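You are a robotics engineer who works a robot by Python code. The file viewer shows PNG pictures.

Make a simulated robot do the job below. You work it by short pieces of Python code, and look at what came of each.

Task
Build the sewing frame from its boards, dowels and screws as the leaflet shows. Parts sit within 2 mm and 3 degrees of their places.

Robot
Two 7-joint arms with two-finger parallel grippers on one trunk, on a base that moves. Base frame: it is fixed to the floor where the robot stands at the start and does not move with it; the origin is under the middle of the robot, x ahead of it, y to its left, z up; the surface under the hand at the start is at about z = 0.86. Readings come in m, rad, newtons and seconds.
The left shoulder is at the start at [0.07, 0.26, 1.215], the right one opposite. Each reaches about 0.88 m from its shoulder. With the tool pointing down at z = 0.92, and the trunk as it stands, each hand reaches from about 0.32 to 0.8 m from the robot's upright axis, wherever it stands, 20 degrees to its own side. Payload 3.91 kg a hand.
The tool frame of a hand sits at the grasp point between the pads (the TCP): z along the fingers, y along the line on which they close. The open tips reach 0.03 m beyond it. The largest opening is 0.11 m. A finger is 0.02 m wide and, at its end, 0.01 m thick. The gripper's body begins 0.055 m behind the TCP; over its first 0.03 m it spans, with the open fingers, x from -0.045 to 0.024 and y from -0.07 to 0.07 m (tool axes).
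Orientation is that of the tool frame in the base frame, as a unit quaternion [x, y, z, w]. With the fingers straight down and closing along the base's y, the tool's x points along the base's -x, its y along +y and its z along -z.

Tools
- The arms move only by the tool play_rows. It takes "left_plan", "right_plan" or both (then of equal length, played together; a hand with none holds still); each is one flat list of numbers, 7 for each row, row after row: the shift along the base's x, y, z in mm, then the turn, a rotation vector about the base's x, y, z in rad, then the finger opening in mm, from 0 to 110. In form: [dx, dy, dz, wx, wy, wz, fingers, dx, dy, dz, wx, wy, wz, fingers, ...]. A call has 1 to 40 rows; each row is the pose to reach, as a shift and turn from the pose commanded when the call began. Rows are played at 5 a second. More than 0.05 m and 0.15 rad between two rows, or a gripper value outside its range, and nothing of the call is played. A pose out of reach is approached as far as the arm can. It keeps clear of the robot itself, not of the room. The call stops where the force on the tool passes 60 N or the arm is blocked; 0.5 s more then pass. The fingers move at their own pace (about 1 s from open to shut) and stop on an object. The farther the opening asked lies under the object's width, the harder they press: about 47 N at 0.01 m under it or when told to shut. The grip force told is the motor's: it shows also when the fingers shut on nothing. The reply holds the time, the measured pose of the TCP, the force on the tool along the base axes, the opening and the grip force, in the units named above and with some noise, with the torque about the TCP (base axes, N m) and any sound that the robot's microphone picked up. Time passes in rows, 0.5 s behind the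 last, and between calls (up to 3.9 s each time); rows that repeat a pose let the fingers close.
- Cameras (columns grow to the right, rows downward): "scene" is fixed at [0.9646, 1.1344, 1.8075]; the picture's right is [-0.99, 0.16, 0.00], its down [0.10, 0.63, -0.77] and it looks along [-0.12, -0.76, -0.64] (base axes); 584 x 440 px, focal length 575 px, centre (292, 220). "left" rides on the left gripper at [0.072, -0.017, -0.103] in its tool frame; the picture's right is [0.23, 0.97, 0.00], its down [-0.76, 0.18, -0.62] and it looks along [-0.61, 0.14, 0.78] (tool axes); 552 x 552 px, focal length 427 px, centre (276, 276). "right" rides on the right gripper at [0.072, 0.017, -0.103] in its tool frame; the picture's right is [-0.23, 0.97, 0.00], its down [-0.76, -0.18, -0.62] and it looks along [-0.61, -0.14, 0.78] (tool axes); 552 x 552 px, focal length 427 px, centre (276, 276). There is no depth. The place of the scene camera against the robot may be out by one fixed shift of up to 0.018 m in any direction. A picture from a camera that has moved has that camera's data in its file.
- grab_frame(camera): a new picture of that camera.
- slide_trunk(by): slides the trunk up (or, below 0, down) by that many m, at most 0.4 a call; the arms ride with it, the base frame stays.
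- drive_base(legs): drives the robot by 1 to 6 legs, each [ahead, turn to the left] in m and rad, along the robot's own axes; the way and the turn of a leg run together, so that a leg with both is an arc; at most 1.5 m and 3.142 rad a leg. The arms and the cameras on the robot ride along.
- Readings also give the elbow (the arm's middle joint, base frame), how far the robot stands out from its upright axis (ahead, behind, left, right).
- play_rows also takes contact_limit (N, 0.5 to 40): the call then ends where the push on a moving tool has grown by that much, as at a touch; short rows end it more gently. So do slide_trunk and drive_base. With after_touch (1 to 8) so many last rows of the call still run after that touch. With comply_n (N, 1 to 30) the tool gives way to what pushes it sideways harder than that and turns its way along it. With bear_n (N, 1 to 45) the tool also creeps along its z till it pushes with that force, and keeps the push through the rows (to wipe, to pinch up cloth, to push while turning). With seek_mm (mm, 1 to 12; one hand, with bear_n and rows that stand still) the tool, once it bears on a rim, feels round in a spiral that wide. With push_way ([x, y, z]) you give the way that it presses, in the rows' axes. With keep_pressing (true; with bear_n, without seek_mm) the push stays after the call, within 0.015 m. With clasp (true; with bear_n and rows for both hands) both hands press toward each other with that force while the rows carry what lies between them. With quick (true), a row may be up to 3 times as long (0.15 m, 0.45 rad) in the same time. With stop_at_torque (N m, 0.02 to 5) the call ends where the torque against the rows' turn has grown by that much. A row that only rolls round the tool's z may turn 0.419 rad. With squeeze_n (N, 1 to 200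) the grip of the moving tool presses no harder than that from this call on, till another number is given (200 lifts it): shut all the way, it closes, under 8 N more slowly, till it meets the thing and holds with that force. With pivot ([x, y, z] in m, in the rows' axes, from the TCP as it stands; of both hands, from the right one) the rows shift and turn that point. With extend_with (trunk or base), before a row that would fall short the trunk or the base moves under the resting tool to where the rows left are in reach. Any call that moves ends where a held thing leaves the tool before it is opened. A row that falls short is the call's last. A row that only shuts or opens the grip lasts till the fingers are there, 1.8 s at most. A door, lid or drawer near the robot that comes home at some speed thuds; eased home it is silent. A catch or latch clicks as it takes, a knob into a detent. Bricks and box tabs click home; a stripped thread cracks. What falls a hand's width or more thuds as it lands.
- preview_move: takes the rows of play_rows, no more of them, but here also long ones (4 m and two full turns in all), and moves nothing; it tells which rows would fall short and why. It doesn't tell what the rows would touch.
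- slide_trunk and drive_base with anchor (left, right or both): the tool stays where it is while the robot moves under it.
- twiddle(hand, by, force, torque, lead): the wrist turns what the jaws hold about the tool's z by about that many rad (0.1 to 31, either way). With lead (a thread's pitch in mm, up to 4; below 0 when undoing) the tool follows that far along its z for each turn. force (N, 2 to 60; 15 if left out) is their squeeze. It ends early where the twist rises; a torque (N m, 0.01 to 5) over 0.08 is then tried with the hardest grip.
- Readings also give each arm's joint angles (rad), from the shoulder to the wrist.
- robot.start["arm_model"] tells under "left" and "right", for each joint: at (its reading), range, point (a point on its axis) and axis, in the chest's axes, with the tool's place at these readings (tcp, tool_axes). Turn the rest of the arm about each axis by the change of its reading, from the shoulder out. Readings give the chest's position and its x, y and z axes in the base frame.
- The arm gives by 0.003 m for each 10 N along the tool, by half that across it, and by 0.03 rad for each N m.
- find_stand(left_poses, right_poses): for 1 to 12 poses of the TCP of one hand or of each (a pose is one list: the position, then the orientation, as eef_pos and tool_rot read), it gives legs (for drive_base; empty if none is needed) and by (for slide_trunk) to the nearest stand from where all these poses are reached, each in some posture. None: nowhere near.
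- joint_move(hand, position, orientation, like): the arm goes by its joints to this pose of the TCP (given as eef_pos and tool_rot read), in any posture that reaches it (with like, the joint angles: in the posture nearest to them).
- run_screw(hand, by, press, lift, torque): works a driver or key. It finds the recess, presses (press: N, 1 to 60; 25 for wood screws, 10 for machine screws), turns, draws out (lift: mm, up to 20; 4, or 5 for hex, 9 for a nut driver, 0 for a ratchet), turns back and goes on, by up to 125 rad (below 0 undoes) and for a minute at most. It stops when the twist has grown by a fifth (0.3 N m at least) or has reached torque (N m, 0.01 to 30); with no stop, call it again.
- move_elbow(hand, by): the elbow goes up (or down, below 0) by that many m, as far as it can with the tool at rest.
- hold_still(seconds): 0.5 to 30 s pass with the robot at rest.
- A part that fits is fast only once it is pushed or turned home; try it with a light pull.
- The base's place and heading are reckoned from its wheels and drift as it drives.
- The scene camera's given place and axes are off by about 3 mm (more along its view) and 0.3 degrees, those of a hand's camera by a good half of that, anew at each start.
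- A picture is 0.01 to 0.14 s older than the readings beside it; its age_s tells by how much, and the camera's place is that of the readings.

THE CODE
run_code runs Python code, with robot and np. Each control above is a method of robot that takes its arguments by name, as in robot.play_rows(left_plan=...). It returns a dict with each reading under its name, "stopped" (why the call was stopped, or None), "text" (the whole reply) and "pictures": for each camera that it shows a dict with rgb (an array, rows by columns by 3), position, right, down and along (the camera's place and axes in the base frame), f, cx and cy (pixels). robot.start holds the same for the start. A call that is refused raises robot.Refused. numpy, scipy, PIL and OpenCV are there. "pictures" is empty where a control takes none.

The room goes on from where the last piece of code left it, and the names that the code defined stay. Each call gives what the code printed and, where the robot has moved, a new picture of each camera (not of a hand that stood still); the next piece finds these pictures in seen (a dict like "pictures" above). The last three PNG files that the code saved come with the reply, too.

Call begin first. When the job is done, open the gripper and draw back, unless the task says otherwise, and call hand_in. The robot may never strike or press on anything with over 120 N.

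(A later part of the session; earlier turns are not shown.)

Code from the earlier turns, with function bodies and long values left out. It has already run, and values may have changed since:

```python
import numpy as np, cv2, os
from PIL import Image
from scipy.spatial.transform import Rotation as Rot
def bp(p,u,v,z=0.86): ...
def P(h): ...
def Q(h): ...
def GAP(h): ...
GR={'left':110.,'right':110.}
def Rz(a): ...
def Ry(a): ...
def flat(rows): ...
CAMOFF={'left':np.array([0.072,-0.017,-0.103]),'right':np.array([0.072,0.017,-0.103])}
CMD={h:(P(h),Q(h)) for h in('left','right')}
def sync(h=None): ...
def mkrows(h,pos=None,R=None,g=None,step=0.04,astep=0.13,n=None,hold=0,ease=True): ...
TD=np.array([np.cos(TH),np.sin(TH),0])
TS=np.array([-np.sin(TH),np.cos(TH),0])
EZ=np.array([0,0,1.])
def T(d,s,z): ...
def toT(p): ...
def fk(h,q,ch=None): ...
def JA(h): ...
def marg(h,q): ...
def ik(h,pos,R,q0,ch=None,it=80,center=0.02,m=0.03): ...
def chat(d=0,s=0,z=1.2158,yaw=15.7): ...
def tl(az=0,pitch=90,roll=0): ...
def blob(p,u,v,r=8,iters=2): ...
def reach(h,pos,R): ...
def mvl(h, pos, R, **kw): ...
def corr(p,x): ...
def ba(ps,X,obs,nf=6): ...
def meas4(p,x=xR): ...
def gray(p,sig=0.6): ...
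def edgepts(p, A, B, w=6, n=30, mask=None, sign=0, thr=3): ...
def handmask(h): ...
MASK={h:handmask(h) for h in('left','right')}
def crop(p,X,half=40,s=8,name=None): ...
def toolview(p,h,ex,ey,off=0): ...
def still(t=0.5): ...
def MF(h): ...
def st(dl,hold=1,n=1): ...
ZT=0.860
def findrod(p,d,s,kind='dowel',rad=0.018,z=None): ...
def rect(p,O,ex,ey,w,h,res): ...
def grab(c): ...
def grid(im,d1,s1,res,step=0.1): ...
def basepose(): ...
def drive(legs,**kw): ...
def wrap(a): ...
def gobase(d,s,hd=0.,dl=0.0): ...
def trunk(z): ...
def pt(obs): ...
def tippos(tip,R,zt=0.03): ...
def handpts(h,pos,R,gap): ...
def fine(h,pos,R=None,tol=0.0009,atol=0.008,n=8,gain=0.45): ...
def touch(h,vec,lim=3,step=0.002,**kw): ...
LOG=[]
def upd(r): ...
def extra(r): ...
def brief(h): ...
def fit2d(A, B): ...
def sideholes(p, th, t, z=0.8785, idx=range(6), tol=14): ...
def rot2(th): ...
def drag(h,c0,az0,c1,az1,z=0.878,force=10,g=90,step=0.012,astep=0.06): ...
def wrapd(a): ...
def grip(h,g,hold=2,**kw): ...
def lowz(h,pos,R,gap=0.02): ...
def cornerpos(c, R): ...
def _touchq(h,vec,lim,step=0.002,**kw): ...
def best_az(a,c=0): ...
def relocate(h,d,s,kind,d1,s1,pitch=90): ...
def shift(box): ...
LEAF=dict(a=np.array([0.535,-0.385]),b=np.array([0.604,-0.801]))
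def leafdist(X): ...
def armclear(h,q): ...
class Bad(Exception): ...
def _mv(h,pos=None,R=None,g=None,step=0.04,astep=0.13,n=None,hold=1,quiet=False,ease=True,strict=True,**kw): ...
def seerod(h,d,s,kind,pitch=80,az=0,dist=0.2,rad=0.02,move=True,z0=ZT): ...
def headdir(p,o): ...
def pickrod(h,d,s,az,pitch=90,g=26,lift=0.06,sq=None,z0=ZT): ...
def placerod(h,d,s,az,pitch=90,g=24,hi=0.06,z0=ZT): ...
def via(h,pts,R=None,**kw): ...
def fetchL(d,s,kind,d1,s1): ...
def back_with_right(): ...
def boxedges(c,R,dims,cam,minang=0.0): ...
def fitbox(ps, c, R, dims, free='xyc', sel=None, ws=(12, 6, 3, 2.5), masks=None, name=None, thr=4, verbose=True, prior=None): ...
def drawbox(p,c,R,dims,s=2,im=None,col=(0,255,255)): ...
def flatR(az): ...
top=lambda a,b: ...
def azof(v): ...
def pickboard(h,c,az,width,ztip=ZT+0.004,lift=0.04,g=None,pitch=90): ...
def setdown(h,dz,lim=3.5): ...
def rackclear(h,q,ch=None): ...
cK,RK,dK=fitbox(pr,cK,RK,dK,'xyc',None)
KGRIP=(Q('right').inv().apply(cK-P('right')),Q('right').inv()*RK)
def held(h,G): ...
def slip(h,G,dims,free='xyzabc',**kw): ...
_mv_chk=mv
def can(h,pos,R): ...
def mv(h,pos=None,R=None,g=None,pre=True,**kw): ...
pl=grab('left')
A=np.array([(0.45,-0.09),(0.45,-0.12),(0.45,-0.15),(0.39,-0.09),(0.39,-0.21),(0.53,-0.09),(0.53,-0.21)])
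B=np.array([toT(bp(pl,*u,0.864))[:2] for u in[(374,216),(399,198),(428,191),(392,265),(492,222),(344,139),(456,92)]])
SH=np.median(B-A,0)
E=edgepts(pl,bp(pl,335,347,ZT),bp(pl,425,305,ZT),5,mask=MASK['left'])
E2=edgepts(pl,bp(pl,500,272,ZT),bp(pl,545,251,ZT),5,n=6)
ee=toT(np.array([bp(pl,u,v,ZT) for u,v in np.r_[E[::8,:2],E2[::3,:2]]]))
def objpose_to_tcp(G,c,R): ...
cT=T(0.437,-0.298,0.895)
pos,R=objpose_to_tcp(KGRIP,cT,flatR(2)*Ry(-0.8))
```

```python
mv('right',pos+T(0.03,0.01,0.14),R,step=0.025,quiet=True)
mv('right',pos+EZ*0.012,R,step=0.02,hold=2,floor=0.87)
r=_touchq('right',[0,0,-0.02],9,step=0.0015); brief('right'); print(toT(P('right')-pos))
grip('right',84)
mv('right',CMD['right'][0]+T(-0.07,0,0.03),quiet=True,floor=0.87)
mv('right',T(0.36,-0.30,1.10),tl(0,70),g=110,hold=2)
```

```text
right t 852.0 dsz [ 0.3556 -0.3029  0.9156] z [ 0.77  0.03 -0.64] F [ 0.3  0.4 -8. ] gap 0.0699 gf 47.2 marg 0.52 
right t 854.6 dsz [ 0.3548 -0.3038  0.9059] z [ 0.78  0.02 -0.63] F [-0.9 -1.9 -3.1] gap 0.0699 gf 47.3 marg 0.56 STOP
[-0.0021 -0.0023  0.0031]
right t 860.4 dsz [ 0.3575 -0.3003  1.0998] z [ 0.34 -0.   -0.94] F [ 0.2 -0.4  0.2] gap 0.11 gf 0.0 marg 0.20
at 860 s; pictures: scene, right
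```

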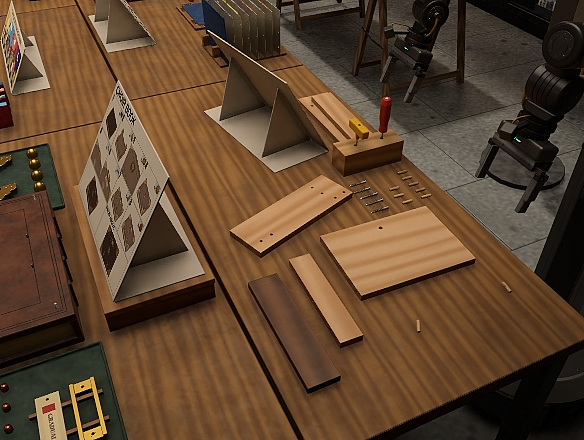

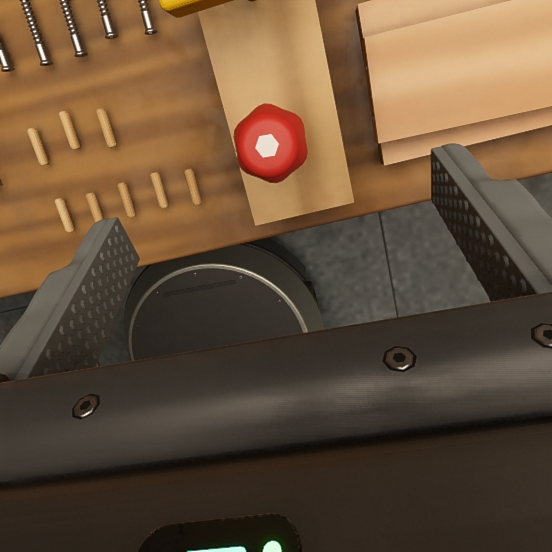

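```python
mv('right',T(0.42,-0.27,1.2),tl(0,70),quiet=True,hold=3); pr=grab('right')
cK,RK,dK=fitbox(pr,cT,flatR(2),dK,'xyc',top)
_hp=handpts
def handpts(h,pos,R,gap):
    g=gap/2; pts=[]
    for sy in(-1,1):
        for z in(0.015,0,-0.02,-0.04):
            for sx in(-1,1): pts+=[[sx*0.01,sy*g,z],[sx*0.01,sy*(g+0.013),z]]
    for y in np.linspace(-0.057,0.057,6):
        for z in(-0.055,-0.08,-0.11): pts+=[[0.024,y,z],[-0.024,y,z]]
    for a in np.arange(0,6.28,0.785): pts+=[[0.036*np.cos(a),0.036*np.sin(a),-0.13],[0.046*np.cos(a),0.046*np.sin(a),-0.21]]
    pts+=[[0.05,CAMOFF[h][1],-0.12],[0.083,CAMOFF[h][1],-0.095],[-0.045,0,-0.055],[0,0,-0.055]]
    return np.r_[_hp(h,pos,R,gap),np.array(pos)+R.apply(np.array(pts))]
OB={}
def setblock(cK,RK):
    OB['block']=(cK,RK,dK); OB['red']=(cK+RK.apply([-0.05,0,0.105]),RK,np.array([0.04,0.04,0.14])); OB['key']=(cK+RK.apply([0.046,0,0.07]),RK,np.array([0.03,0.085,0.07]))
setblock(cK,RK)
def boxdist(X,b):
    Y=np.abs(b[1].inv().apply(X-b[0]))-np.array(b[2])/2; return np.linalg.norm(np.maximum(Y,0),axis=1)
_mv_pre=mv
def mv(h,pos=None,R=None,g=None,skip=(),om=0.012,**kw):
    p0,R0=CMD[h]; p1=p0 if pos is None else np.array(pos,float); R1=R0 if R is None else R
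    w=(R1*R0.inv()).as_rotvec(); gp=max(GAP(h),(GR[h] if g is None else g)/1000)
    n=int(max(3,np.linalg.norm(p1-p0)/0.012,np.linalg.norm(w)/0.08))
    Xs=[handpts(h,p0+(p1-p0)*f,Rot.from_rotvec(w*f)*R0,gp) for f in np.linspace(0,1,n+1)]
    for k,b in OB.items():
        if k in skip or skip=='all': continue
        d0=boxdist(Xs[0],b).min(); dm=boxdist(np.concatenate(Xs[1:]),b).min()
        if dm<min(om,d0-0.002): raise Bad('hand near %s: %.3f'%(k,dm))
    o='left' if h=='right' else 'right'
    if skip!='all' and 'hand' not in skip:
        Y=np.r_[handpts(o,P(o),Q(o),GAP(o))]; dd=[np.linalg.norm(X[:,None]-Y[None],axis=2).min() for X in Xs[::2]+[Xs[-1]]]
        if min(dd[1:])<min(0.03,dd[0]-0.002): raise Bad('hand near other hand %.3f'%min(dd))
    return _mv_pre(h,pos,R,g,**kw)
def bestik(h,pos,R,ch,seeds=None):
    best=None
    for q0 in (seeds or [[1.8,0.3,-2.1,1.7,-1.1,0.1,0],[1.0,0.8,-1.6,1.8,0,-0.6,-1.2],[0.8,0.5,-1.0,1.8,0.3,-0.6,1.0],[1.0,0.8,-1.6,1.8,0,-0.6,1.8],[0.8,0.5,-1.0,1.8,0.3,-0.6,-2.6]]):
        q,e=ik(h,pos,R,q0,ch)
        if e<0.002 and (best is None or marg(h,q)>marg(h,best)): best=q
    return best
for d0,hd,zc in[(-0.15,10,1.22),(-0.15,10,1.32),(-0.22,10,1.25)]:
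    ch=chat(d0,0.02,zc,15.7+hd); print(d0,hd,zc)
    for z in(0.869,1.06):
        for az in(0,-20):
            q=bestik('left',T(0.27,0.15,z),tl(az,0,0),ch); print('  L',z,az,None if q is None else (q.round(2),toT(fk('left',q,ch)[2][3]).round(2)))
```

```text
box c [ 0.4294 -0.3004  0.895 ] x [0.9996 0.027  0.    ] dims [195.1  70.4  70. ] n 68 med 0.08 inl 0.99
-0.15 10 1.22
  L 0.869 0 (array([-0.25,  0.04, -0.74,  1.98,  0.56, -0.09,  2.92]), array([-0.2 ,  0.27,  0.85]))
  L 0.869 -20 (array([ 0.28,  0.51, -1.45,  2.  ,  0.9 , -0.24, -2.9 ]), array([-0.06,  0.46,  0.89]))
  L 1.06 0 (array([-0.04, -0.18, -0.93,  2.48,  0.98, -0.61,  2.24]), array([-0.11,  0.2 ,  0.85]))
  L 1.06 -20 None
-0.15 10 1.32
  L 0.869 0 (array([ 0.04,  0.21, -1.25,  1.56,  1.07, -0.  , -2.92]), array([-0.11,  0.34,  0.94]))
  L 0.869 -20 (array([ 0.25,  0.44, -1.51,  1.62,  0.93, -0.02, -2.68]), array([-0.06,  0.43,  0.98]))
  L 1.06 0 (array([-0.1 ,  0.07, -0.96,  2.24,  0.85, -0.35,  2.71]), array([-0.15,  0.29,  0.94]))
  L 1.06 -20 None
-0.22 10 1.25
  L 0.869 0 (array([-0.16, -0.12, -0.51,  1.75,  0.31, -0.03,  2.94]), array([-0.22,  0.22,  0.88]))
  L 0.869 -20 (array([ 0.47,  0.45, -1.54,  1.73,  0.89, -0.24, -2.64]), array([-0.06,  0.45,  0.93]))
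  L 1.06 0 (array([ 0.15, -0.05, -0.9 ,  2.22,  0.93, -0.61,  2.6 ]), array([-0.11,  0.26,  0.88]))
  L 1.06 -20 (array([ 1.7 ,  0.08, -2.3 ,  2.26, -1.14, -1.91,  0.22]), array([0.17, 0.36, 1.28]))
at 862 s; pictures: scene, right
```

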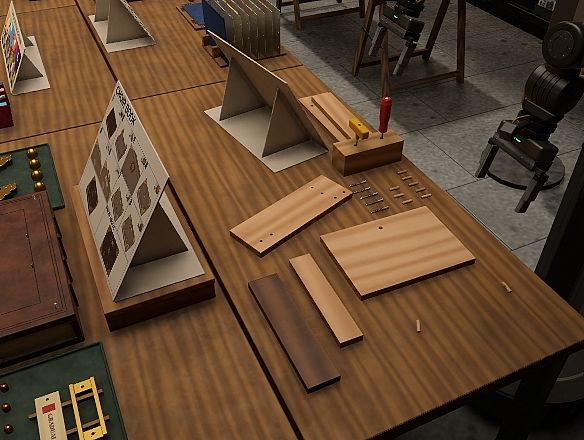

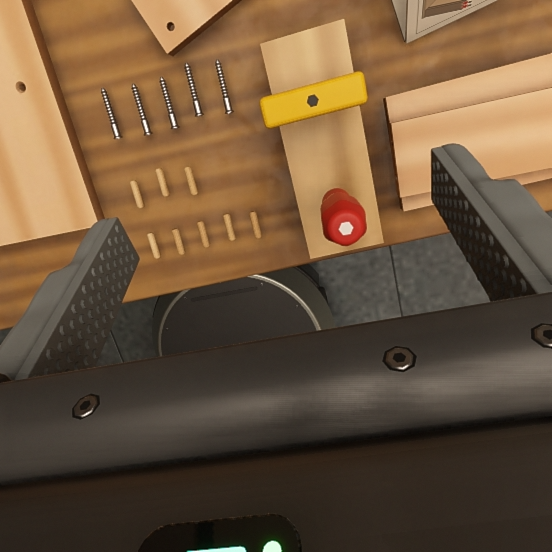

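```python
drive([[0.17,0]]); trunk(1.33); print(basepose())
mv('left',T(0.60,0.10,1.24),tl(0,68),hold=3,quiet=True); p1=grab('left')
cs=np.array([(0.55,0.062)])
cBed,RBed,dBed=fitbox(p1,T(0.548,0.06,0.869),flatR(0),[0.3,0.212,0.018],'xycLW',top,ws=(20,10,4,2.5),name='a.png')
```

```text
(np.float64(0.07610387235805638), np.float64(0.017976946684814477), np.float64(0.006983307436890296))
box c [0.5529 0.0595 0.869 ] x [ 1.     -0.0073  0.    ] dims [302.4 210.2  18. ] n 88 med 0.03 inl 1.00
at 868 s; pictures: scene, right, left, a.png
```

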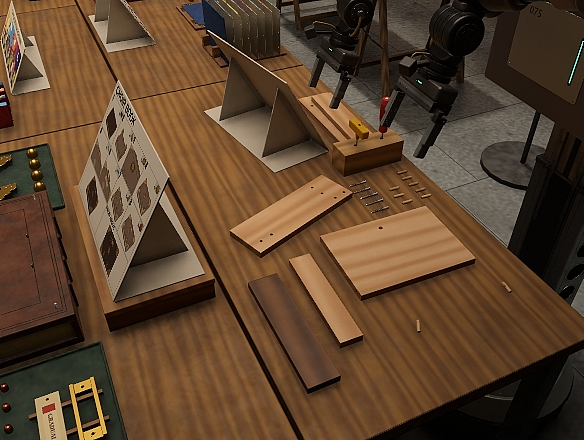

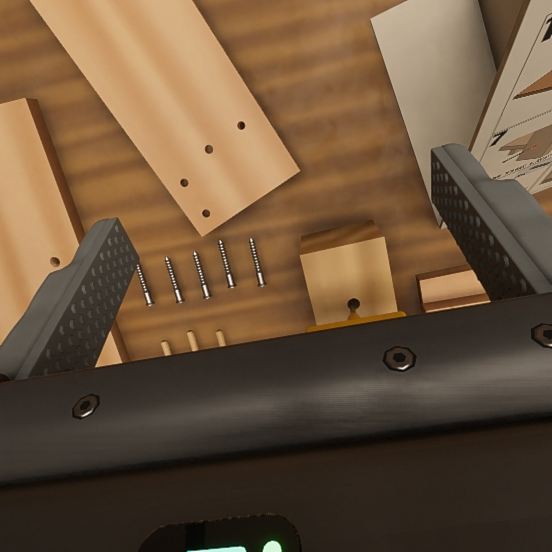

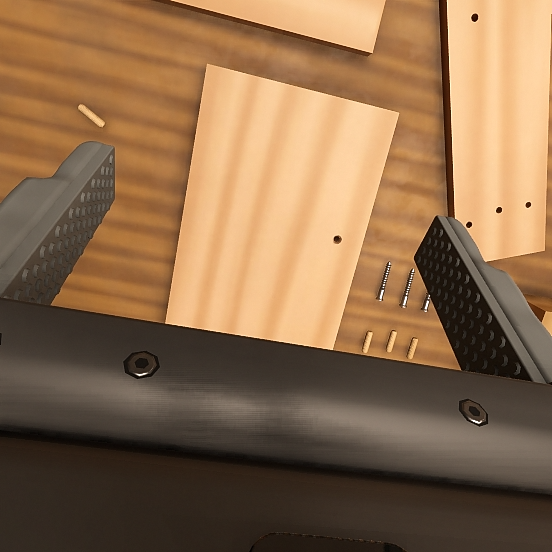

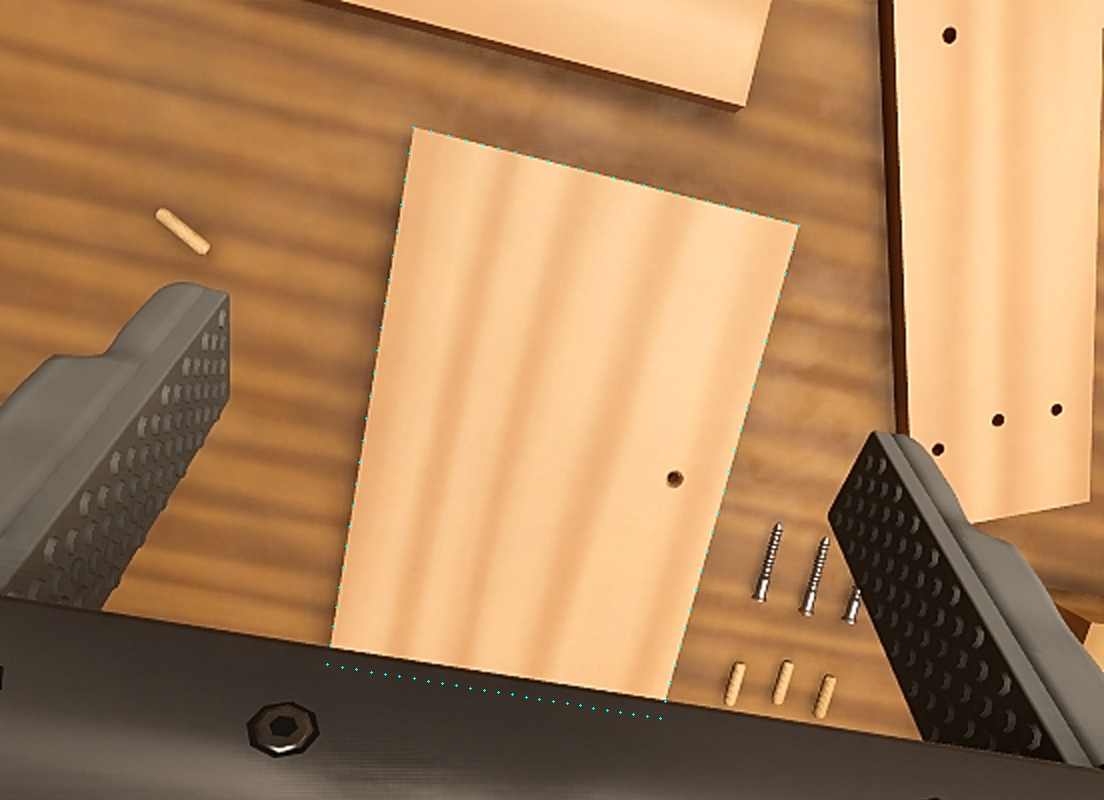

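```python
dBed=np.array([0.3,0.21,0.018]); cBed=cBed+TD*0.001
def dragpath(h,pts,azs,z=0.878,force=10,g=0,lift=0.05):
    pts=np.array(pts,float); azs=np.array(azs,float)*np.ones(len(pts))
    for x,a in list(zip(pts,azs))[::max(1,len(pts)//4)]+[(pts[-1],azs[-1])]: assert reach(h,T(x[0],x[1],z+0.03),tl(a)),('no reach',x)
    mvl(h,T(*pts[0],z+0.08),tl(azs[0]),g=g,quiet=True)
    mv(h,T(*pts[0],z+0.038),quiet=True,floor=z)
    r=_touchq(h,[0,0,-0.014],3); assert r['stopped']
    p0,R0=CMD[h]; rows=[]
    for x,a in list(zip(pts,azs))[1:]:
        rows.append(list((T(x[0],x[1],p0[2])-p0)*1000)+list((tl(a)*R0.inv()).as_rotvec())+[g])
    r=upd(robot.play_rows(**{h+'_plan':flat([[0]*6+[g]]*2+rows+[rows[-1]]*2)},bear_n=force)); sync(h); brief(h)
    if extra(r): print('>>',extra(r))
    _mv(h,P(h)+EZ*lift,quiet=True)
def line(a,b,step=0.012):
    a,b=np.array(a,float),np.array(b,float); n=int(min(34,max(2,np.ceil(np.linalg.norm(b-a)/step)))); return a+np.linspace(0,1,n+1)[:,None]*(b-a)
def arc(c,p,deg,step=0.014):
    c,p=np.array(c,float),np.array(p,float); n=int(min(34,max(2,np.ceil(np.linalg.norm(p-c)*abs(np.radians(deg))/step)))); return np.array([c+rot2(np.radians(deg)*f)@(p-c) for f in np.linspace(0,1,n+1)])
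c2=toT(cBed)[:2]
dragpath('left',line(c2,c2+[0,0.05]),90,g=90)
cBed=cBed+TS*0.05
dw=toT(bp(p1,91,115,0.864)); print(dw)
relocate('left',dw[0],dw[1],'dowel',0.43,-0.058)
relocate('left',0.405,0.265,'dowel',0.37,-0.058)
mvl('left',T(0.57,0.13,1.26),tl(0,70),g=110,hold=3,quiet=True); p1=grab('left')
cBed,RBed,_=fitbox(p1,cBed,RBed,dBed,'xyc',top,ws=(20,10,4,2.5))
```

```text
left t 876.9 dsz [0.5561 0.1051 0.9077] z [-0.   -0.01 -1.  ] F [-0.1 -4.7 10.2] gap 0.0897 gf 0.0 marg 0.39 
[0.631  0.2751 0.864 ]
{'d': 0.6286, 's': 0.2727, 'a': 61.0, 'score': 57.3, 'z': 0.86}
pick: err [-0.7  0.5  0.1] tip z 0.8601 gap 0.0058 0.0058
Traceback (most recent call last):
  File "code71", line 23, in <module>
    relocate('left',dw[0],dw[1],'dowel',0.43,-0.058)
    ~~~~~~~~^^^^^^^^^^^^^^^^^^^^^^^^^^^^^^^^^^^^^^^^
  File "code45", line 14, in relocate
    placerod(h,d1,s1,az1)
    ~~~~~~~~^^^^^^^^^^^^^
  File "code49", line 54, in placerod
    if zc>z0+0.004: raise Bad('touched high %.4f'%zc)
                    ^^^^^^^^^^^^^^^^^^^^^^^^^^^^^^^^^
Bad: touched high 0.8771
at 898 s; pictures: scene, left
```

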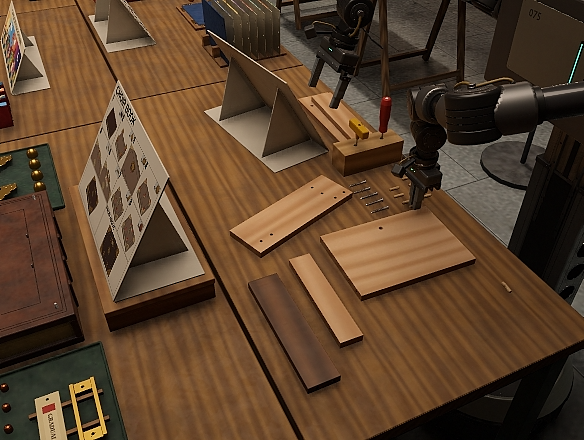

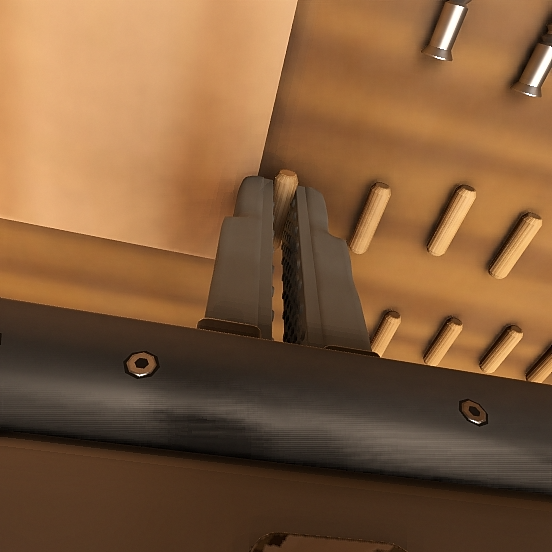

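```python
print(LOG[-2]['left_force'],LOG[-1]['left_force'])
_mv('left',P('left')+EZ*0.05,quiet=True)
placerod('left',0.365,-0.058,0)
mvl('left',T(0.57,0.10,1.26),tl(0,70),g=110,hold=3,quiet=True); p1=grab('left')
cBed,RBed,_=fitbox(p1,cBed-TS*0.05,RBed,dBed,'xyc',top,ws=(20,10,4,2.5))
def push(h,a,b,az,g=90,z=ZT+0.005,lim=20,hi=0.05):
    R=tl(az); pa=T(a[0],a[1],z+0.03); pb=T(b[0],b[1],z+0.03)
    assert reach(h,pa,R) and reach(h,pb,R)
    mvl(h,pa+EZ*hi,R,g=g,quiet=True); mv(h,pa+EZ*0.022,quiet=True,floor=z)
    r=_touchq(h,[0,0,-0.022],3,step=0.003)
    if r['stopped']: _mv(h,P(h)+EZ*0.03); raise Bad('touched on the way down')
    r=_touchq(h,pb-pa,lim,step=max(0.005,np.linalg.norm(pb-pa)/38)); brief(h)
    u=(pb-pa)/np.linalg.norm(pb-pa); _mv(h,CMD[h][0]-u*0.004,quiet=True); _mv(h,CMD[h][0]+EZ*hi,quiet=True)
c2=toT(cBed)[:2]
push('left',[c2[0],c2[1]-0.105-0.018],[c2[0],c2[1]-0.105-0.01+0.05],90,g=100)
relocate('left',0.405,0.265,'dowel',0.43,-0.058)
mvl('left',T(0.57,0.13,1.26),tl(0,70),g=110,hold=3,quiet=True); p1=grab('left')
cBed,RBed,_=fitbox(p1,cBed+TS*0.05,RBed,dBed,'xyc',top,ws=(20,10,4,2.5))
```

```text
[3.1, 1.2, 25.8] [-0.3, 0.5, 5.2]
place: gap 0.0058 tip z 0.8600
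box c [0.5514 0.0585 0.869 ] x [ 1.     -0.0064  0.    ] dims [300. 210.  18.] n 108 med 0.12 inl 1.00
left t 918.8 dsz [ 0.5502 -0.0056  0.8947] z [-0.  0. -1.] F [-0.3 -4.1  1.7] gap 0.0996 gf 0.1 marg 0.26 
{'d': 0.389, 's': 0.2566, 'a': 85.0, 'score': 63.1, 'z': 0.86}
pick: err [ 1.2  1.5 -0.2] tip z 0.8598 gap 0.0062 0.0062
place: gap 0.0062 tip z 0.8608
box c [0.5531 0.1101 0.869 ] x [ 1.     -0.0047  0.    ] dims [300. 210.  18.] n 111 med 0.11 inl 1.00
at 947 s; pictures: scene, left
```

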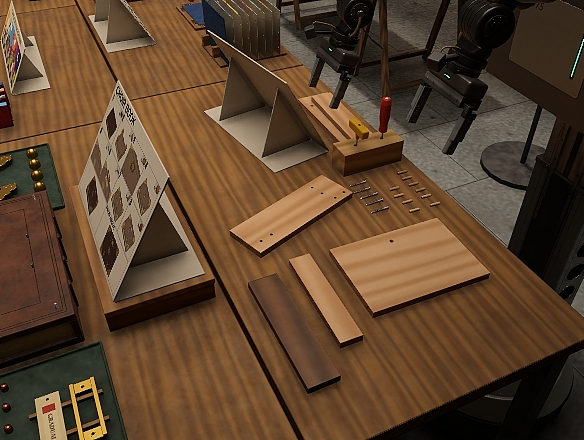

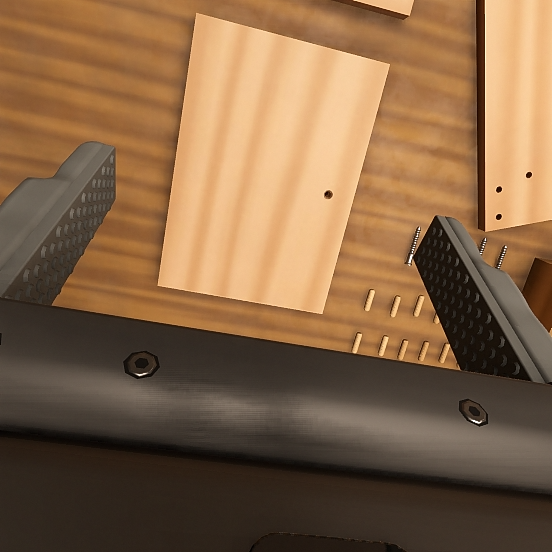

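```python
c2=toT(cBed)[:2]
push('left',[c2[0],c2[1]-0.105-0.018],[c2[0],c2[1]-0.105-0.01+0.04],90,g=100)
mvl('left',T(0.57,0.15,1.26),tl(0,70),g=110,hold=3,quiet=True)
drive([[0,0.2]]); print(basepose())
mvl('left',T(0.57,0.17,1.26),tl(0,70),hold=3,quiet=True); p1=grab('left')
cBed,RBed,_=fitbox(p1,cBed+TS*0.04,RBed,dBed,'xyc',top,ws=(20,10,4,2.5))
def rows2(paths,g=None,hold=1):
    out={}
    for h,pl_ in paths.items():
        p0,R0=CMD[h]; gg=GR[h] if g is None else g
        rows=[list((np.array(p)-p0)*1000)+list((R*R0.inv()).as_rotvec())+[gg] for p,R in pl_]
        out[h+'_plan']=flat(rows+[rows[-1]]*hold)
    return out
def play(paths,pre=True,hold=1,quiet=False,**kw):
    a=rows2(paths,hold=hold)
    if pre:
        t=robot.preview_move(**a)['text']
        if not t.startswith('every row'): raise Bad('preview: '+t)
    r=upd(robot.play_rows(**a,**kw))
    for h,pl_ in paths.items():
        if r['stopped'] or 'out of reach' in r['text'] or 'bear_n' in kw: sync(h)
        else: CMD[h]=(np.array(pl_[-1][0]),pl_[-1][1])
        if not quiet: brief(h)
    if extra(r): print('>>',extra(r))
    if 'out of reach' in r['text'] or (r['stopped'] and 'contact_limit' not in kw): raise Bad('play')
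    return r
a0=azof(RBed.apply([1,0,0])); c0=np.r_[cBed[:2],ZT+0.035]
def cage(h,f,gap=0.0):
    a=a0+f*(91.5-a0); u=Rz(a).apply(TD)*(0.16+gap)
    return (c0+u,tl(a)) if h=='left' else (c0-u,tl(a))
for h in('left','right'):
    q=JA(h); o=[]
    for f in np.linspace(0,1,5):
        q,e=ik(h,*cage(h,f),q); o.append((round(e,3),round(marg(h,q),2)))
    print(h,np.array(o).tolist())
```

```text
left t 956.2 dsz [0.5539 0.0357 0.8942] z [ 0.  0. -1.] F [-0.1 -2.8 -0.3] gap 0.0994 gf 0.1 marg 0.36 
(np.float64(0.07374241011453984), np.float64(0.017705845094177542), np.float64(0.20398330743689025))
box c [0.5541 0.1511 0.869 ] x [ 1.     -0.0024  0.    ] dims [300. 210.  18.] n 111 med 0.13 inl 1.00
left [[0.032, 0.03], [0.011, 0.03], [0.018, 0.03], [0.063, 0.03], [0.125, 0.03]]
right [[0.0, 0.14], [0.0, 0.28], [0.0, 0.36], [0.0, 0.38], [0.0, 0.39]]
at 965 s; pictures: scene, right, left
```

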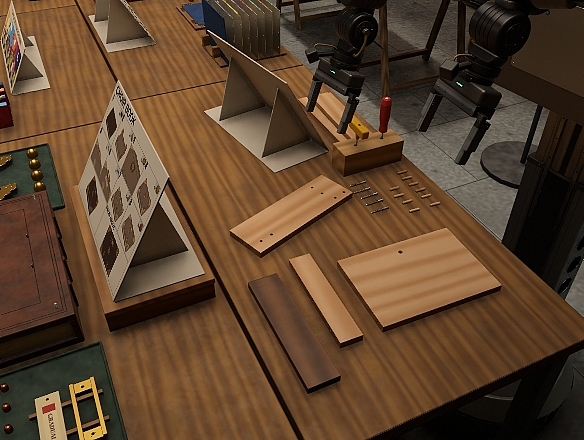

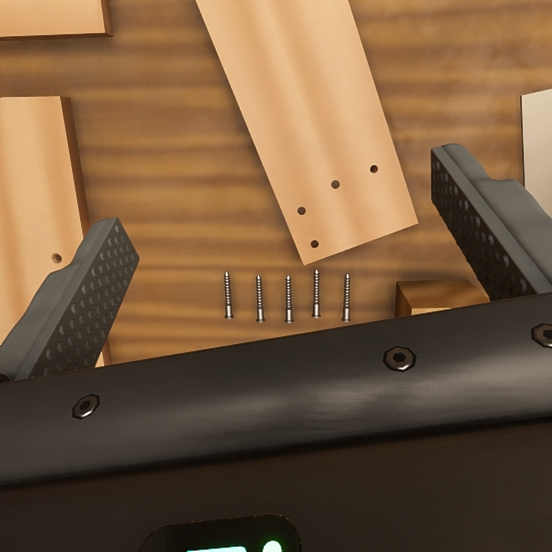

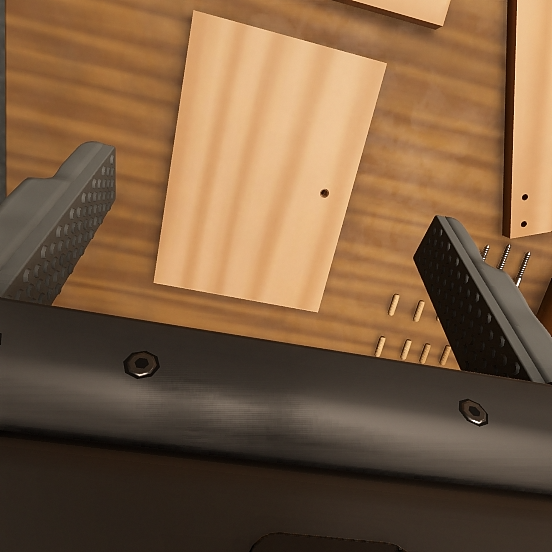

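```python
Q0=[1.8,0.3,-2.1,1.7,-1.1,0.1,0]
for dd,zc,hd in[(0.074,1.24,11.7),(0.10,1.25,11.7),(0.10,1.25,8)]:
    ch=chat(dd,0.018+(dd-0.074)*0.2,zc,15.7+hd)
    for h in('left','right'):
        o=[]
        for f in np.linspace(0,1,5):
            q,e=ik(h,*cage(h,f),Q0,ch); o.append((round(e,3),round(marg(h,q),2)))
        print(dd,zc,hd,h,np.array(o).tolist())
```

```text
0.074 1.24 11.7 left [[0.005, 0.03], [0.0, 0.22], [0.0, 0.34], [0.0, 0.35], [0.0, 0.36]]
0.074 1.24 11.7 right [[0.0, 0.12], [0.0, 0.26], [0.0, 0.39], [0.0, 0.39], [0.0, 0.39]]
0.1 1.25 11.7 left [[0.0, 0.1], [0.0, 0.31], [0.0, 0.35], [0.0, 0.36], [0.0, 0.36]]
0.1 1.25 11.7 right [[0.0, 0.09], [0.0, 0.22], [0.0, 0.34], [0.0, 0.39], [0.0, 0.39]]
0.1 1.25 8 left [[0.0, 0.25], [0.0, 0.34], [0.0, 0.36], [0.0, 0.36], [0.0, 0.36]]
0.1 1.25 8 right [[0.0, 0.04], [0.0, 0.18], [0.0, 0.35], [0.0, 0.39], [0.0, 0.39]]
at 965 s; pictures: none, as the robot has not moved
```

```python
drive([[0.027,-0.02]]); trunk(1.26)
mvl('left',T(0.60,0.19,1.2),tl(0,70),hold=3,quiet=True); p1=grab('left')
cBed,RBed,_=fitbox(p1,cBed,RBed,dBed,'xyc',top,ws=(10,4,2.5))
a0=azof(RBed.apply([1,0,0])); c0=np.r_[cBed[:2],ZT+0.035]
pL,RL=cage('left',0,0.008); pR,RR=cage('right',0,0.008)
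mvl('left',pL+EZ*0.06,RL,g=90,quiet=True); mv('left',pL+EZ*0.022,quiet=True,floor=0.86)
assert not _touchq('left',[0,0,-0.022],3,step=0.003)['stopped']
mvl('right',T(0.50,-0.02,1.05),tl(0,88),g=90,quiet=True)
mvl('right',pR+EZ*0.06,RR,quiet=True); mv('right',pR+EZ*0.022,quiet=True,floor=0.86)
assert not _touchq('right',[0,0,-0.022],3,step=0.003)['stopped']
play({h:[cage(h,0,0.004),cage(h,0,0.0005)] for h in('left','right')})
play({h:[cage(h,f,0.0005) for f in np.linspace(0,0.5,17)[1:]] for h in('left','right')},contact_limit=25)
```

```text
box c [0.5532 0.1535 0.869 ] x [ 1.     -0.0005  0.    ] dims [300. 210.  18.] n 95 med 0.04 inl 1.00
Traceback (most recent call last):
  File "code75", line 10, in <module>
    mvl('right',pR+EZ*0.06,RR,quiet=True); mv('right',pR+EZ*0.022,quiet=True,floor=0.86)
    ~~~^^^^^^^^^^^^^^^^^^^^^^^^^^^^^^^^^^
  File "code20", line 8, in mvl
    for i in range(1,k+1): r=mv(h,p0+(np.array(pos)-p0)*i/k,Rot.from_rotvec(w*i/k)*R0,**kw)
                             ~~^^^^^^^^^^^^^^^^^^^^^^^^^^^^^^^^^^^^^^^^^^^^^^^^^^^^^^^^^^^^
  File "code69", line 35, in mv
    return _mv_pre(h,pos,R,g,**kw)
  File "code65", line 8, in mv
    if not ok: raise Bad('preview: '+t)
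               ^^^^^^^^^^^^^^^^^^^^^^^^
Bad: preview: right hand would fall short: row 6 (row 6: the arm would meet the other arm; short by 0.01 m and 0.0 rad; the last pose is in reach with the trunk moved by -0.05 m; with extend_with the robot looks for a place from which the rows are in reach)
at 977 s; pictures: scene, right, left
```

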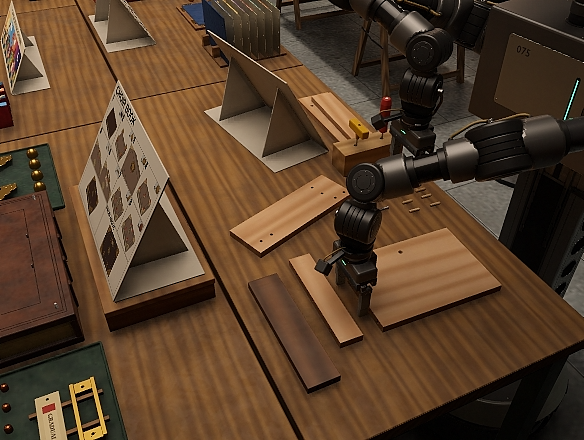

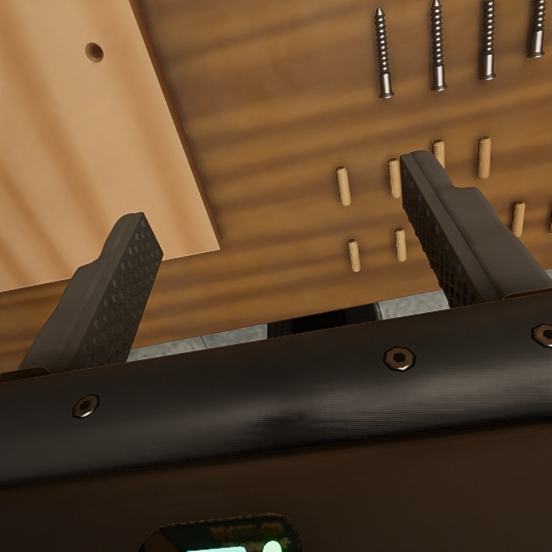

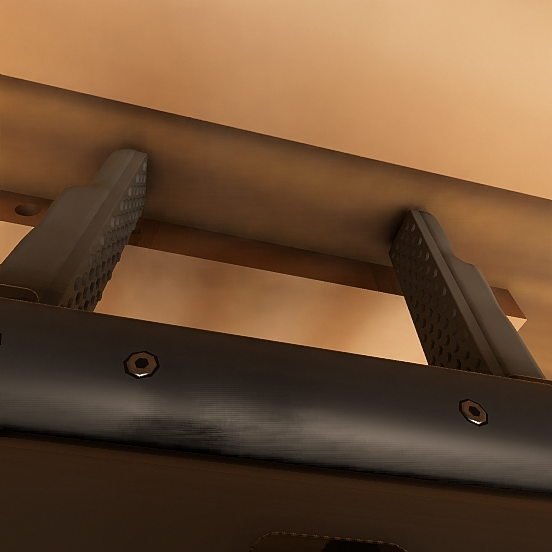

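```python
def cage(h,f,gap=0.0):
    a=a0+f*(91.5-a0); u=Rz(a).apply(TD*(0.16+gap)+TS*0.045)
    return (c0+u,tl(a)) if h=='left' else (c0-u,tl(a))
pL,RL=cage('left',0,0.008); pR,RR=cage('right',0,0.008)
mv('left',pL,RL,quiet=True,floor=0.86,step=0.02)
mvl('right',pR+EZ*0.04,RR,quiet=True); mv('right',pR+EZ*0.022,quiet=True,floor=0.86)
assert not _touchq('right',[0,0,-0.022],3,step=0.003)['stopped']
play({h:[cage(h,0,0.004),cage(h,0,0.0005)] for h in('left','right')})
play({h:[cage(h,f,0.0005) for f in np.linspace(0,0.5,17)[1:]] for h in('left','right')},contact_limit=25)
```

```text
left t 984.7 dsz [0.7143 0.1969 0.8962] z [-0.  0. -1.] F [ 0.1  0.6 -0.3] gap 0.0896 gf 0.0 marg 0.27 
right t 984.7 dsz [0.3947 0.1095 0.8961] z [ 0. -0. -1.] F [-1.7 -0.8 -0.4] gap 0.09 gf 0.0 marg 0.14 
left t 990.6 dsz [0.6326 0.3002 0.8965] z [ 0.  0. -1.] F [2.7 3.7 2.8] gap 0.0897 gf 0.1 marg 0.27 
right t 990.6 dsz [0.4741 0.0055 0.895 ] z [ 0. -0. -1.] F [-3.3 -2.5  1.3] gap 0.09 gf 0.1 marg 0.36
at 991 s; pictures: scene, right, left
```

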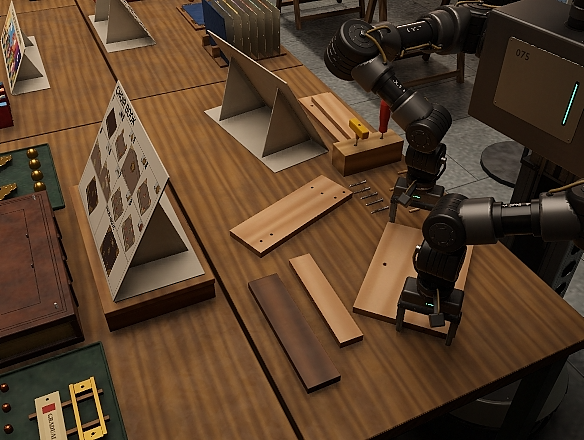

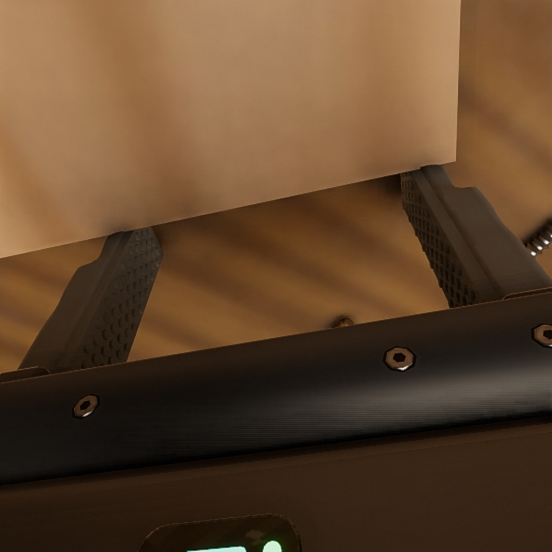

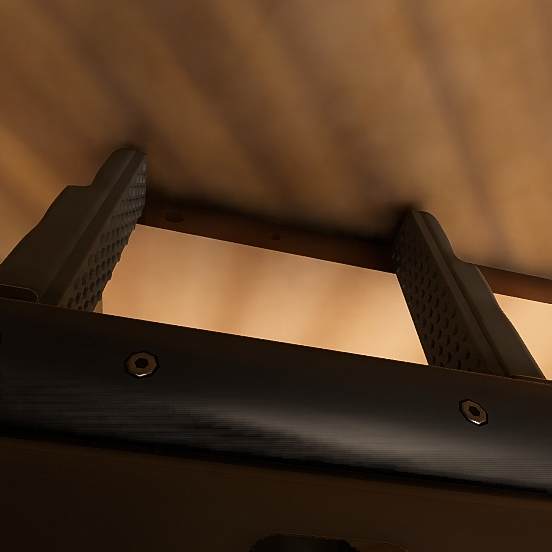

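```python
play({h:[cage(h,f,0.0005) for f in np.linspace(0.5,1,17)[1:]] for h in('left','right')},contact_limit=25)
play({h:[cage(h,1,0.006)]+[(cage(h,1,0.006)[0]+EZ*z,cage(h,1)[1]) for z in(0.02,0.05,0.08)] for h in('left','right')},quiet=True)
mvl('right',T(0.58,-0.12,1.15),tl(0,80),quiet=True); mv('right',T(0.56,-0.26,1.22),tl(0,75),quiet=True)
mvl('left',T(0.58,0.17,1.22),tl(0,70),g=110,hold=3,quiet=True); p1=grab('left')
# product axes: x = left to right, y = front to back
cBed,RBed,_=fitbox(p1,cBed,flatR(-88.5),dBed,'xyc',top,ws=(20,10,4,2.5))
E=edgepts(p1,T(0.30,0.0,ZT),T(0.295,0.3,ZT),10,mask=MASK['left']); print(len(E))
```

```text
left t 996.4 dsz [0.5019 0.3132 0.895 ] z [-0. -0. -1.] F [-0.   2.9  1.1] gap 0.0896 gf 0.0 marg 0.22 
right t 996.4 dsz [ 0.6037 -0.0064  0.8948] z [ 0.01  0.   -1.  ] F [ 0.7 -5.   1.6] gap 0.09 gf 0.0 marg 0.37 
box c [0.5547 0.1532 0.869 ] x [ 0.0136 -0.9999  0.    ] dims [300. 210.  18.] n 107 med 0.03 inl 1.00
0
at 1007 s; pictures: scene, right, left
```

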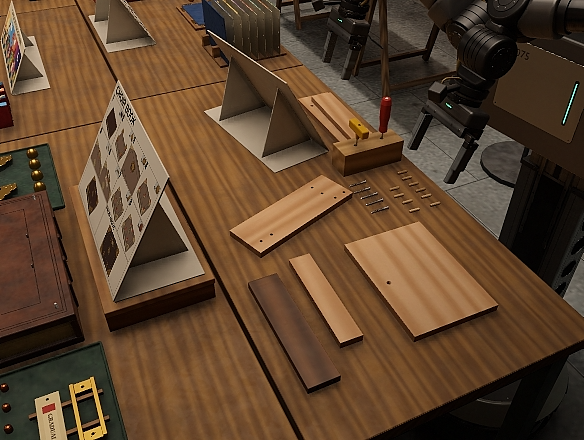

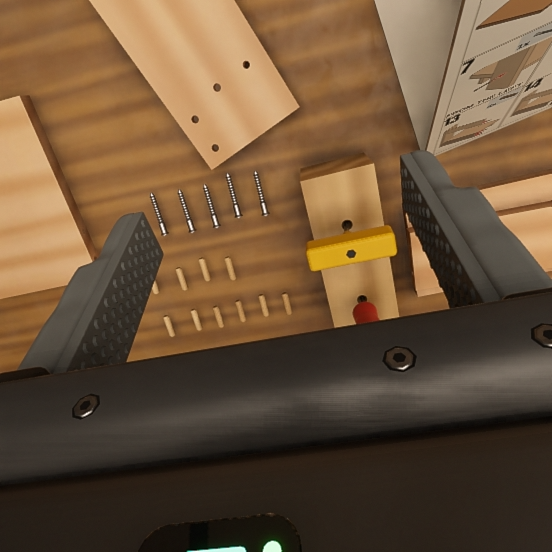

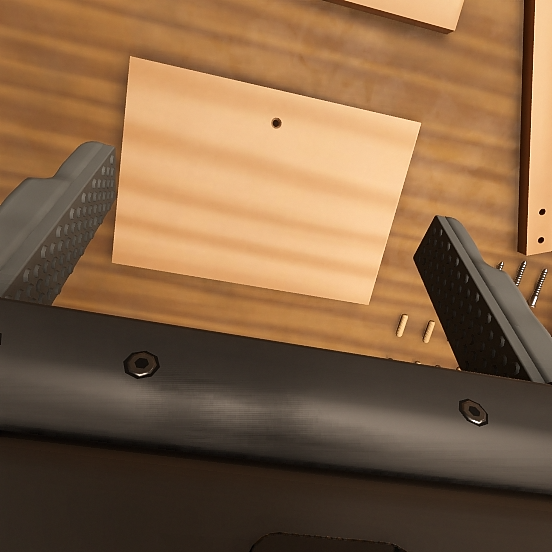

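```python
hb=toT(bp(p1,*blob(p1,276,123,9)[:2],0.878)); print('bed hole',RBed.inv().apply(T(*hb)-cBed))
c2=toT(cBed)[:2]
push('left',[c2[0]+0.105+0.018,c2[1]],[0.36+0.115,c2[1]],0,g=100)
mvl('left',T(0.50,0.22,1.12),tl(0,88),g=110,hold=3,quiet=True); p1=grab('left')
cBed,RBed,_=fitbox(p1,T(0.36,c2[1],0.869),RBed,dBed,'xyc',top,ws=(20,10,4,2.5))
for a,b in[(0.32,0.40),(-0.08,-0.01)]:
    E=edgepts(p1,T(0.30,a,ZT),T(0.30,b,ZT),12,n=6,mask=MASK['left']); print([toT(bp(p1,u,v,ZT))[:2].round(4).tolist() for u,v in E[:,:2]])
```

```text
bed hole [0.0001 0.074  0.009 ]
left t 1020.7 dsz [0.4763 0.1538 0.8946] z [ 0.  0. -1.] F [4.4 0.  2. ] gap 0.0993 gf 0.0 marg 0.37 
box c [0.362  0.1541 0.869 ] x [ 0.0001 -1.      0.    ] dims [300. 210.  18.] n 109 med 0.07 inl 1.00
[[0.2943, 0.3254], [0.2938, 0.3397], [0.2934, 0.3539]]
[]
at 1025 s; pictures: scene, left
```

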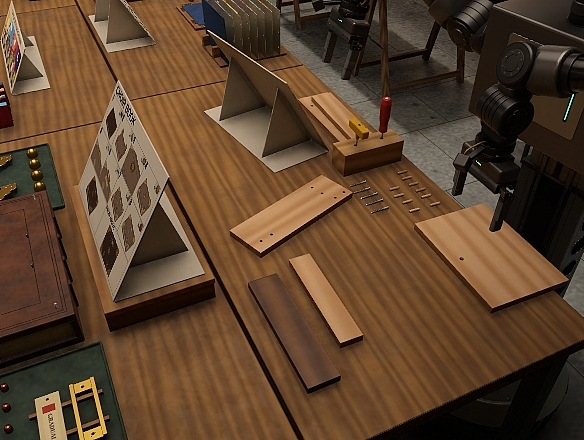

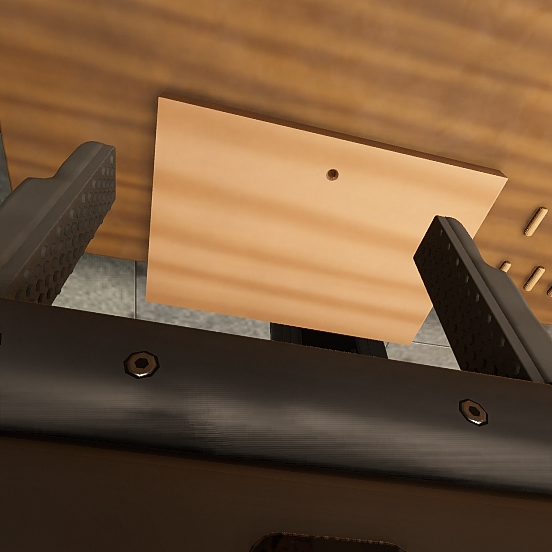

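```python
mv('left',T(0.62,0.2,1.2),tl(0,70),quiet=True); trunk(1.31)
drive([[0,-basepose()[2]]]); drive([[0.225-basepose()[0],0]],contact_limit=8); print(basepose())
mv('left',T(0.80,0.14,1.17),tl(0,66),hold=3,quiet=True); p1=grab('left')
cF,RF,dF=fitbox(p1,T(0.785,0.11,0.869),flatR(90),[0.262,0.052,0.018],'xycLW',top,ws=(20,10,4,2.5))
cD,RD,dD=fitbox(p1,T(0.885,0.165,0.869),flatR(90),[0.30,0.068,0.018],'xycLW',top,ws=(20,10,4,2.5))
im=drawbox(p1,cF,RF,dF); Image.fromarray(drawbox(p1,cD,RD,dD,im=im)).resize((828,600)).save('a.png')
mv('left',T(0.85,0.12,1.0),tl(0,88),hold=3,quiet=True); p2=grab('left')
```

```text
(np.float64(0.22630956374947303), np.float64(0.024265847512980117), np.float64(0.007983307436890241))
box c [0.7762 0.1272 0.869 ] x [-0.004  1.     0.   ] dims [259.8  51.9  18. ] n 74 med 0.02 inl 1.00
box c [0.8742 0.1761 0.869 ] x [-0.0336  0.9994  0.    ] dims [298.4  68.3  18. ] n 99 med 0.05 inl 0.87
at 1036 s; pictures: scene, right, left, a.png
```

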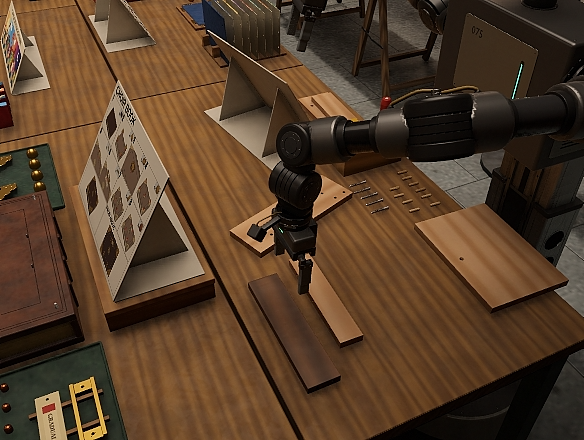

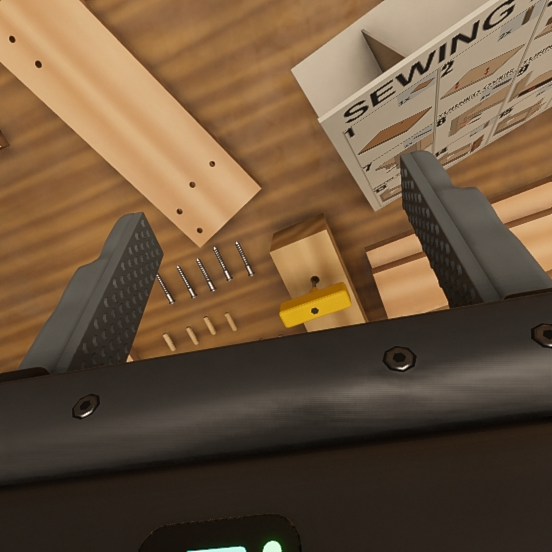

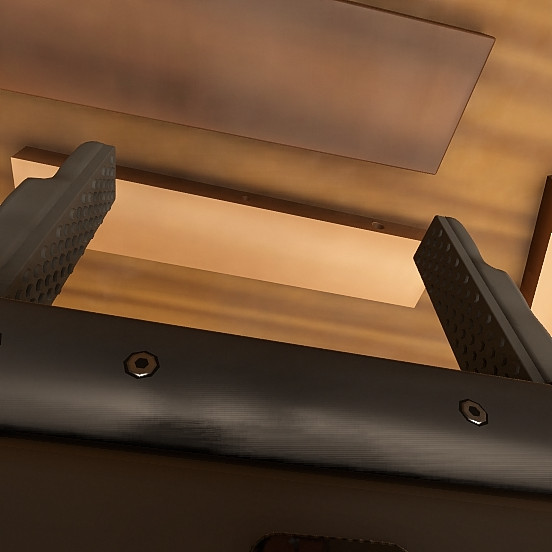

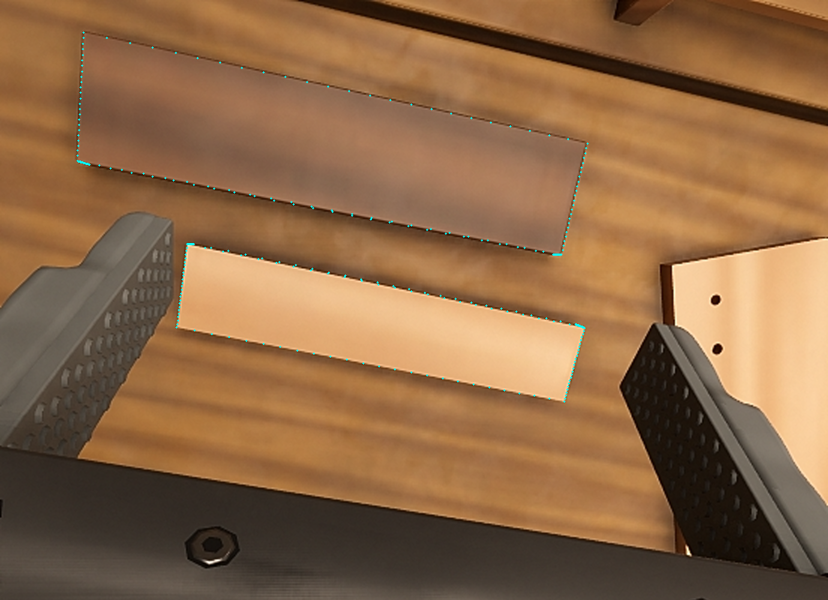

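```python
dF=np.array([0.26,0.052,0.018]); dD=np.array([0.30,0.069,0.018])
ax=RF.apply([1,0,0]); gpt=cF-ax*0.055; az=wrapd(azof(ax)+180)
mvl('left',np.r_[gpt[:2],0.98],tl(az),g=72,quiet=True)
gp=pickboard('left',gpt,az,50)
def mkG(gp,c,R): return (gp[1].inv().apply(c-gp[0]),gp[1].inv()*R)
FG=mkG(gp,cF,RF); FG[0][1]=0; print(FG[0],FG[1].as_matrix().round(2))
mv('left',T(0.74,0.12,1.05),quiet=True)
RH=tl(-70,0,-90); pH=T(0.76,0.03,1.08)
print(can('left',pH,RH))
mv('left',pH,RH); c,R=held('left',FG); print(toT(c),toT(R.as_matrix().T))
```

```text
board: gap 0.0518 weight [ 0.  -0.1 -1.2] torque [-0.1   0.03  0.01]
[-0.0549  0.      0.0256] [[-1.    0.   -0.01]
 [ 0.    1.    0.  ]
 [ 0.01  0.   -1.  ]]
(True, 'every row is in reach')
left t 1055.6 dsz [0.7592 0.03   1.0814] z [ 0.34 -0.94  0.  ] F [-0.8 -0.2 -1.8] gap 0.0518 gf 46.8 marg 0.67 
[ 0.7163 -0.0128  1.0814] [[-0.9383 -0.3458  0.0026]
 [ 0.0032 -0.001   1.    ]
 [-0.3458  0.9383  0.002 ]]
at 1056 s; pictures: scene, left
```

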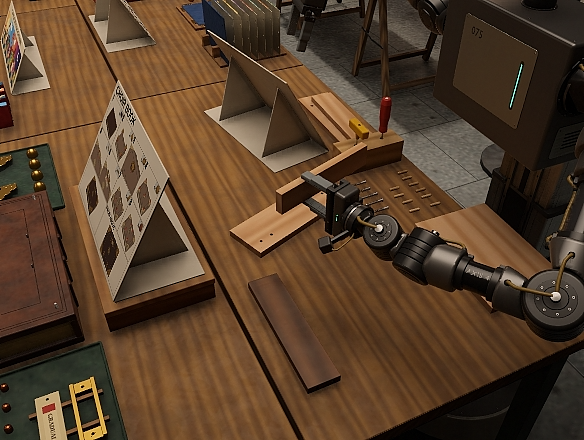

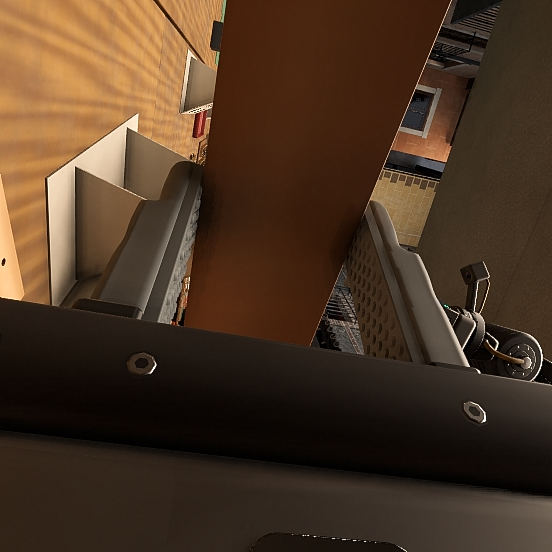

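```python
c,R=held('left',FG); azF=azof(-R.apply([1,0,0])); RR=tl(azF)
mvl('right',c+T(0.02,-0.06,0.19),tl(azF,80),g=110,hold=3,quiet=True); p1=grab('right')
c1,R1,_=fitbox(p1,c,R,dF,'xyzc',None,ws=(10,4,2.5),name='a.png'); print(toT(c1-c)*1000,azof(-R1.apply([1,0,0]))-azF)
```

```text
box c [ 0.7147 -0.0123  1.0807] x [-0.9403 -0.3403  0.0026] dims [260.  52.  18.] n 106 med 0.08 inl 0.94
[-1.5844  0.4927 -0.7325] -0.33436817661999285
at 1059 s; pictures: scene, right, a.png
```

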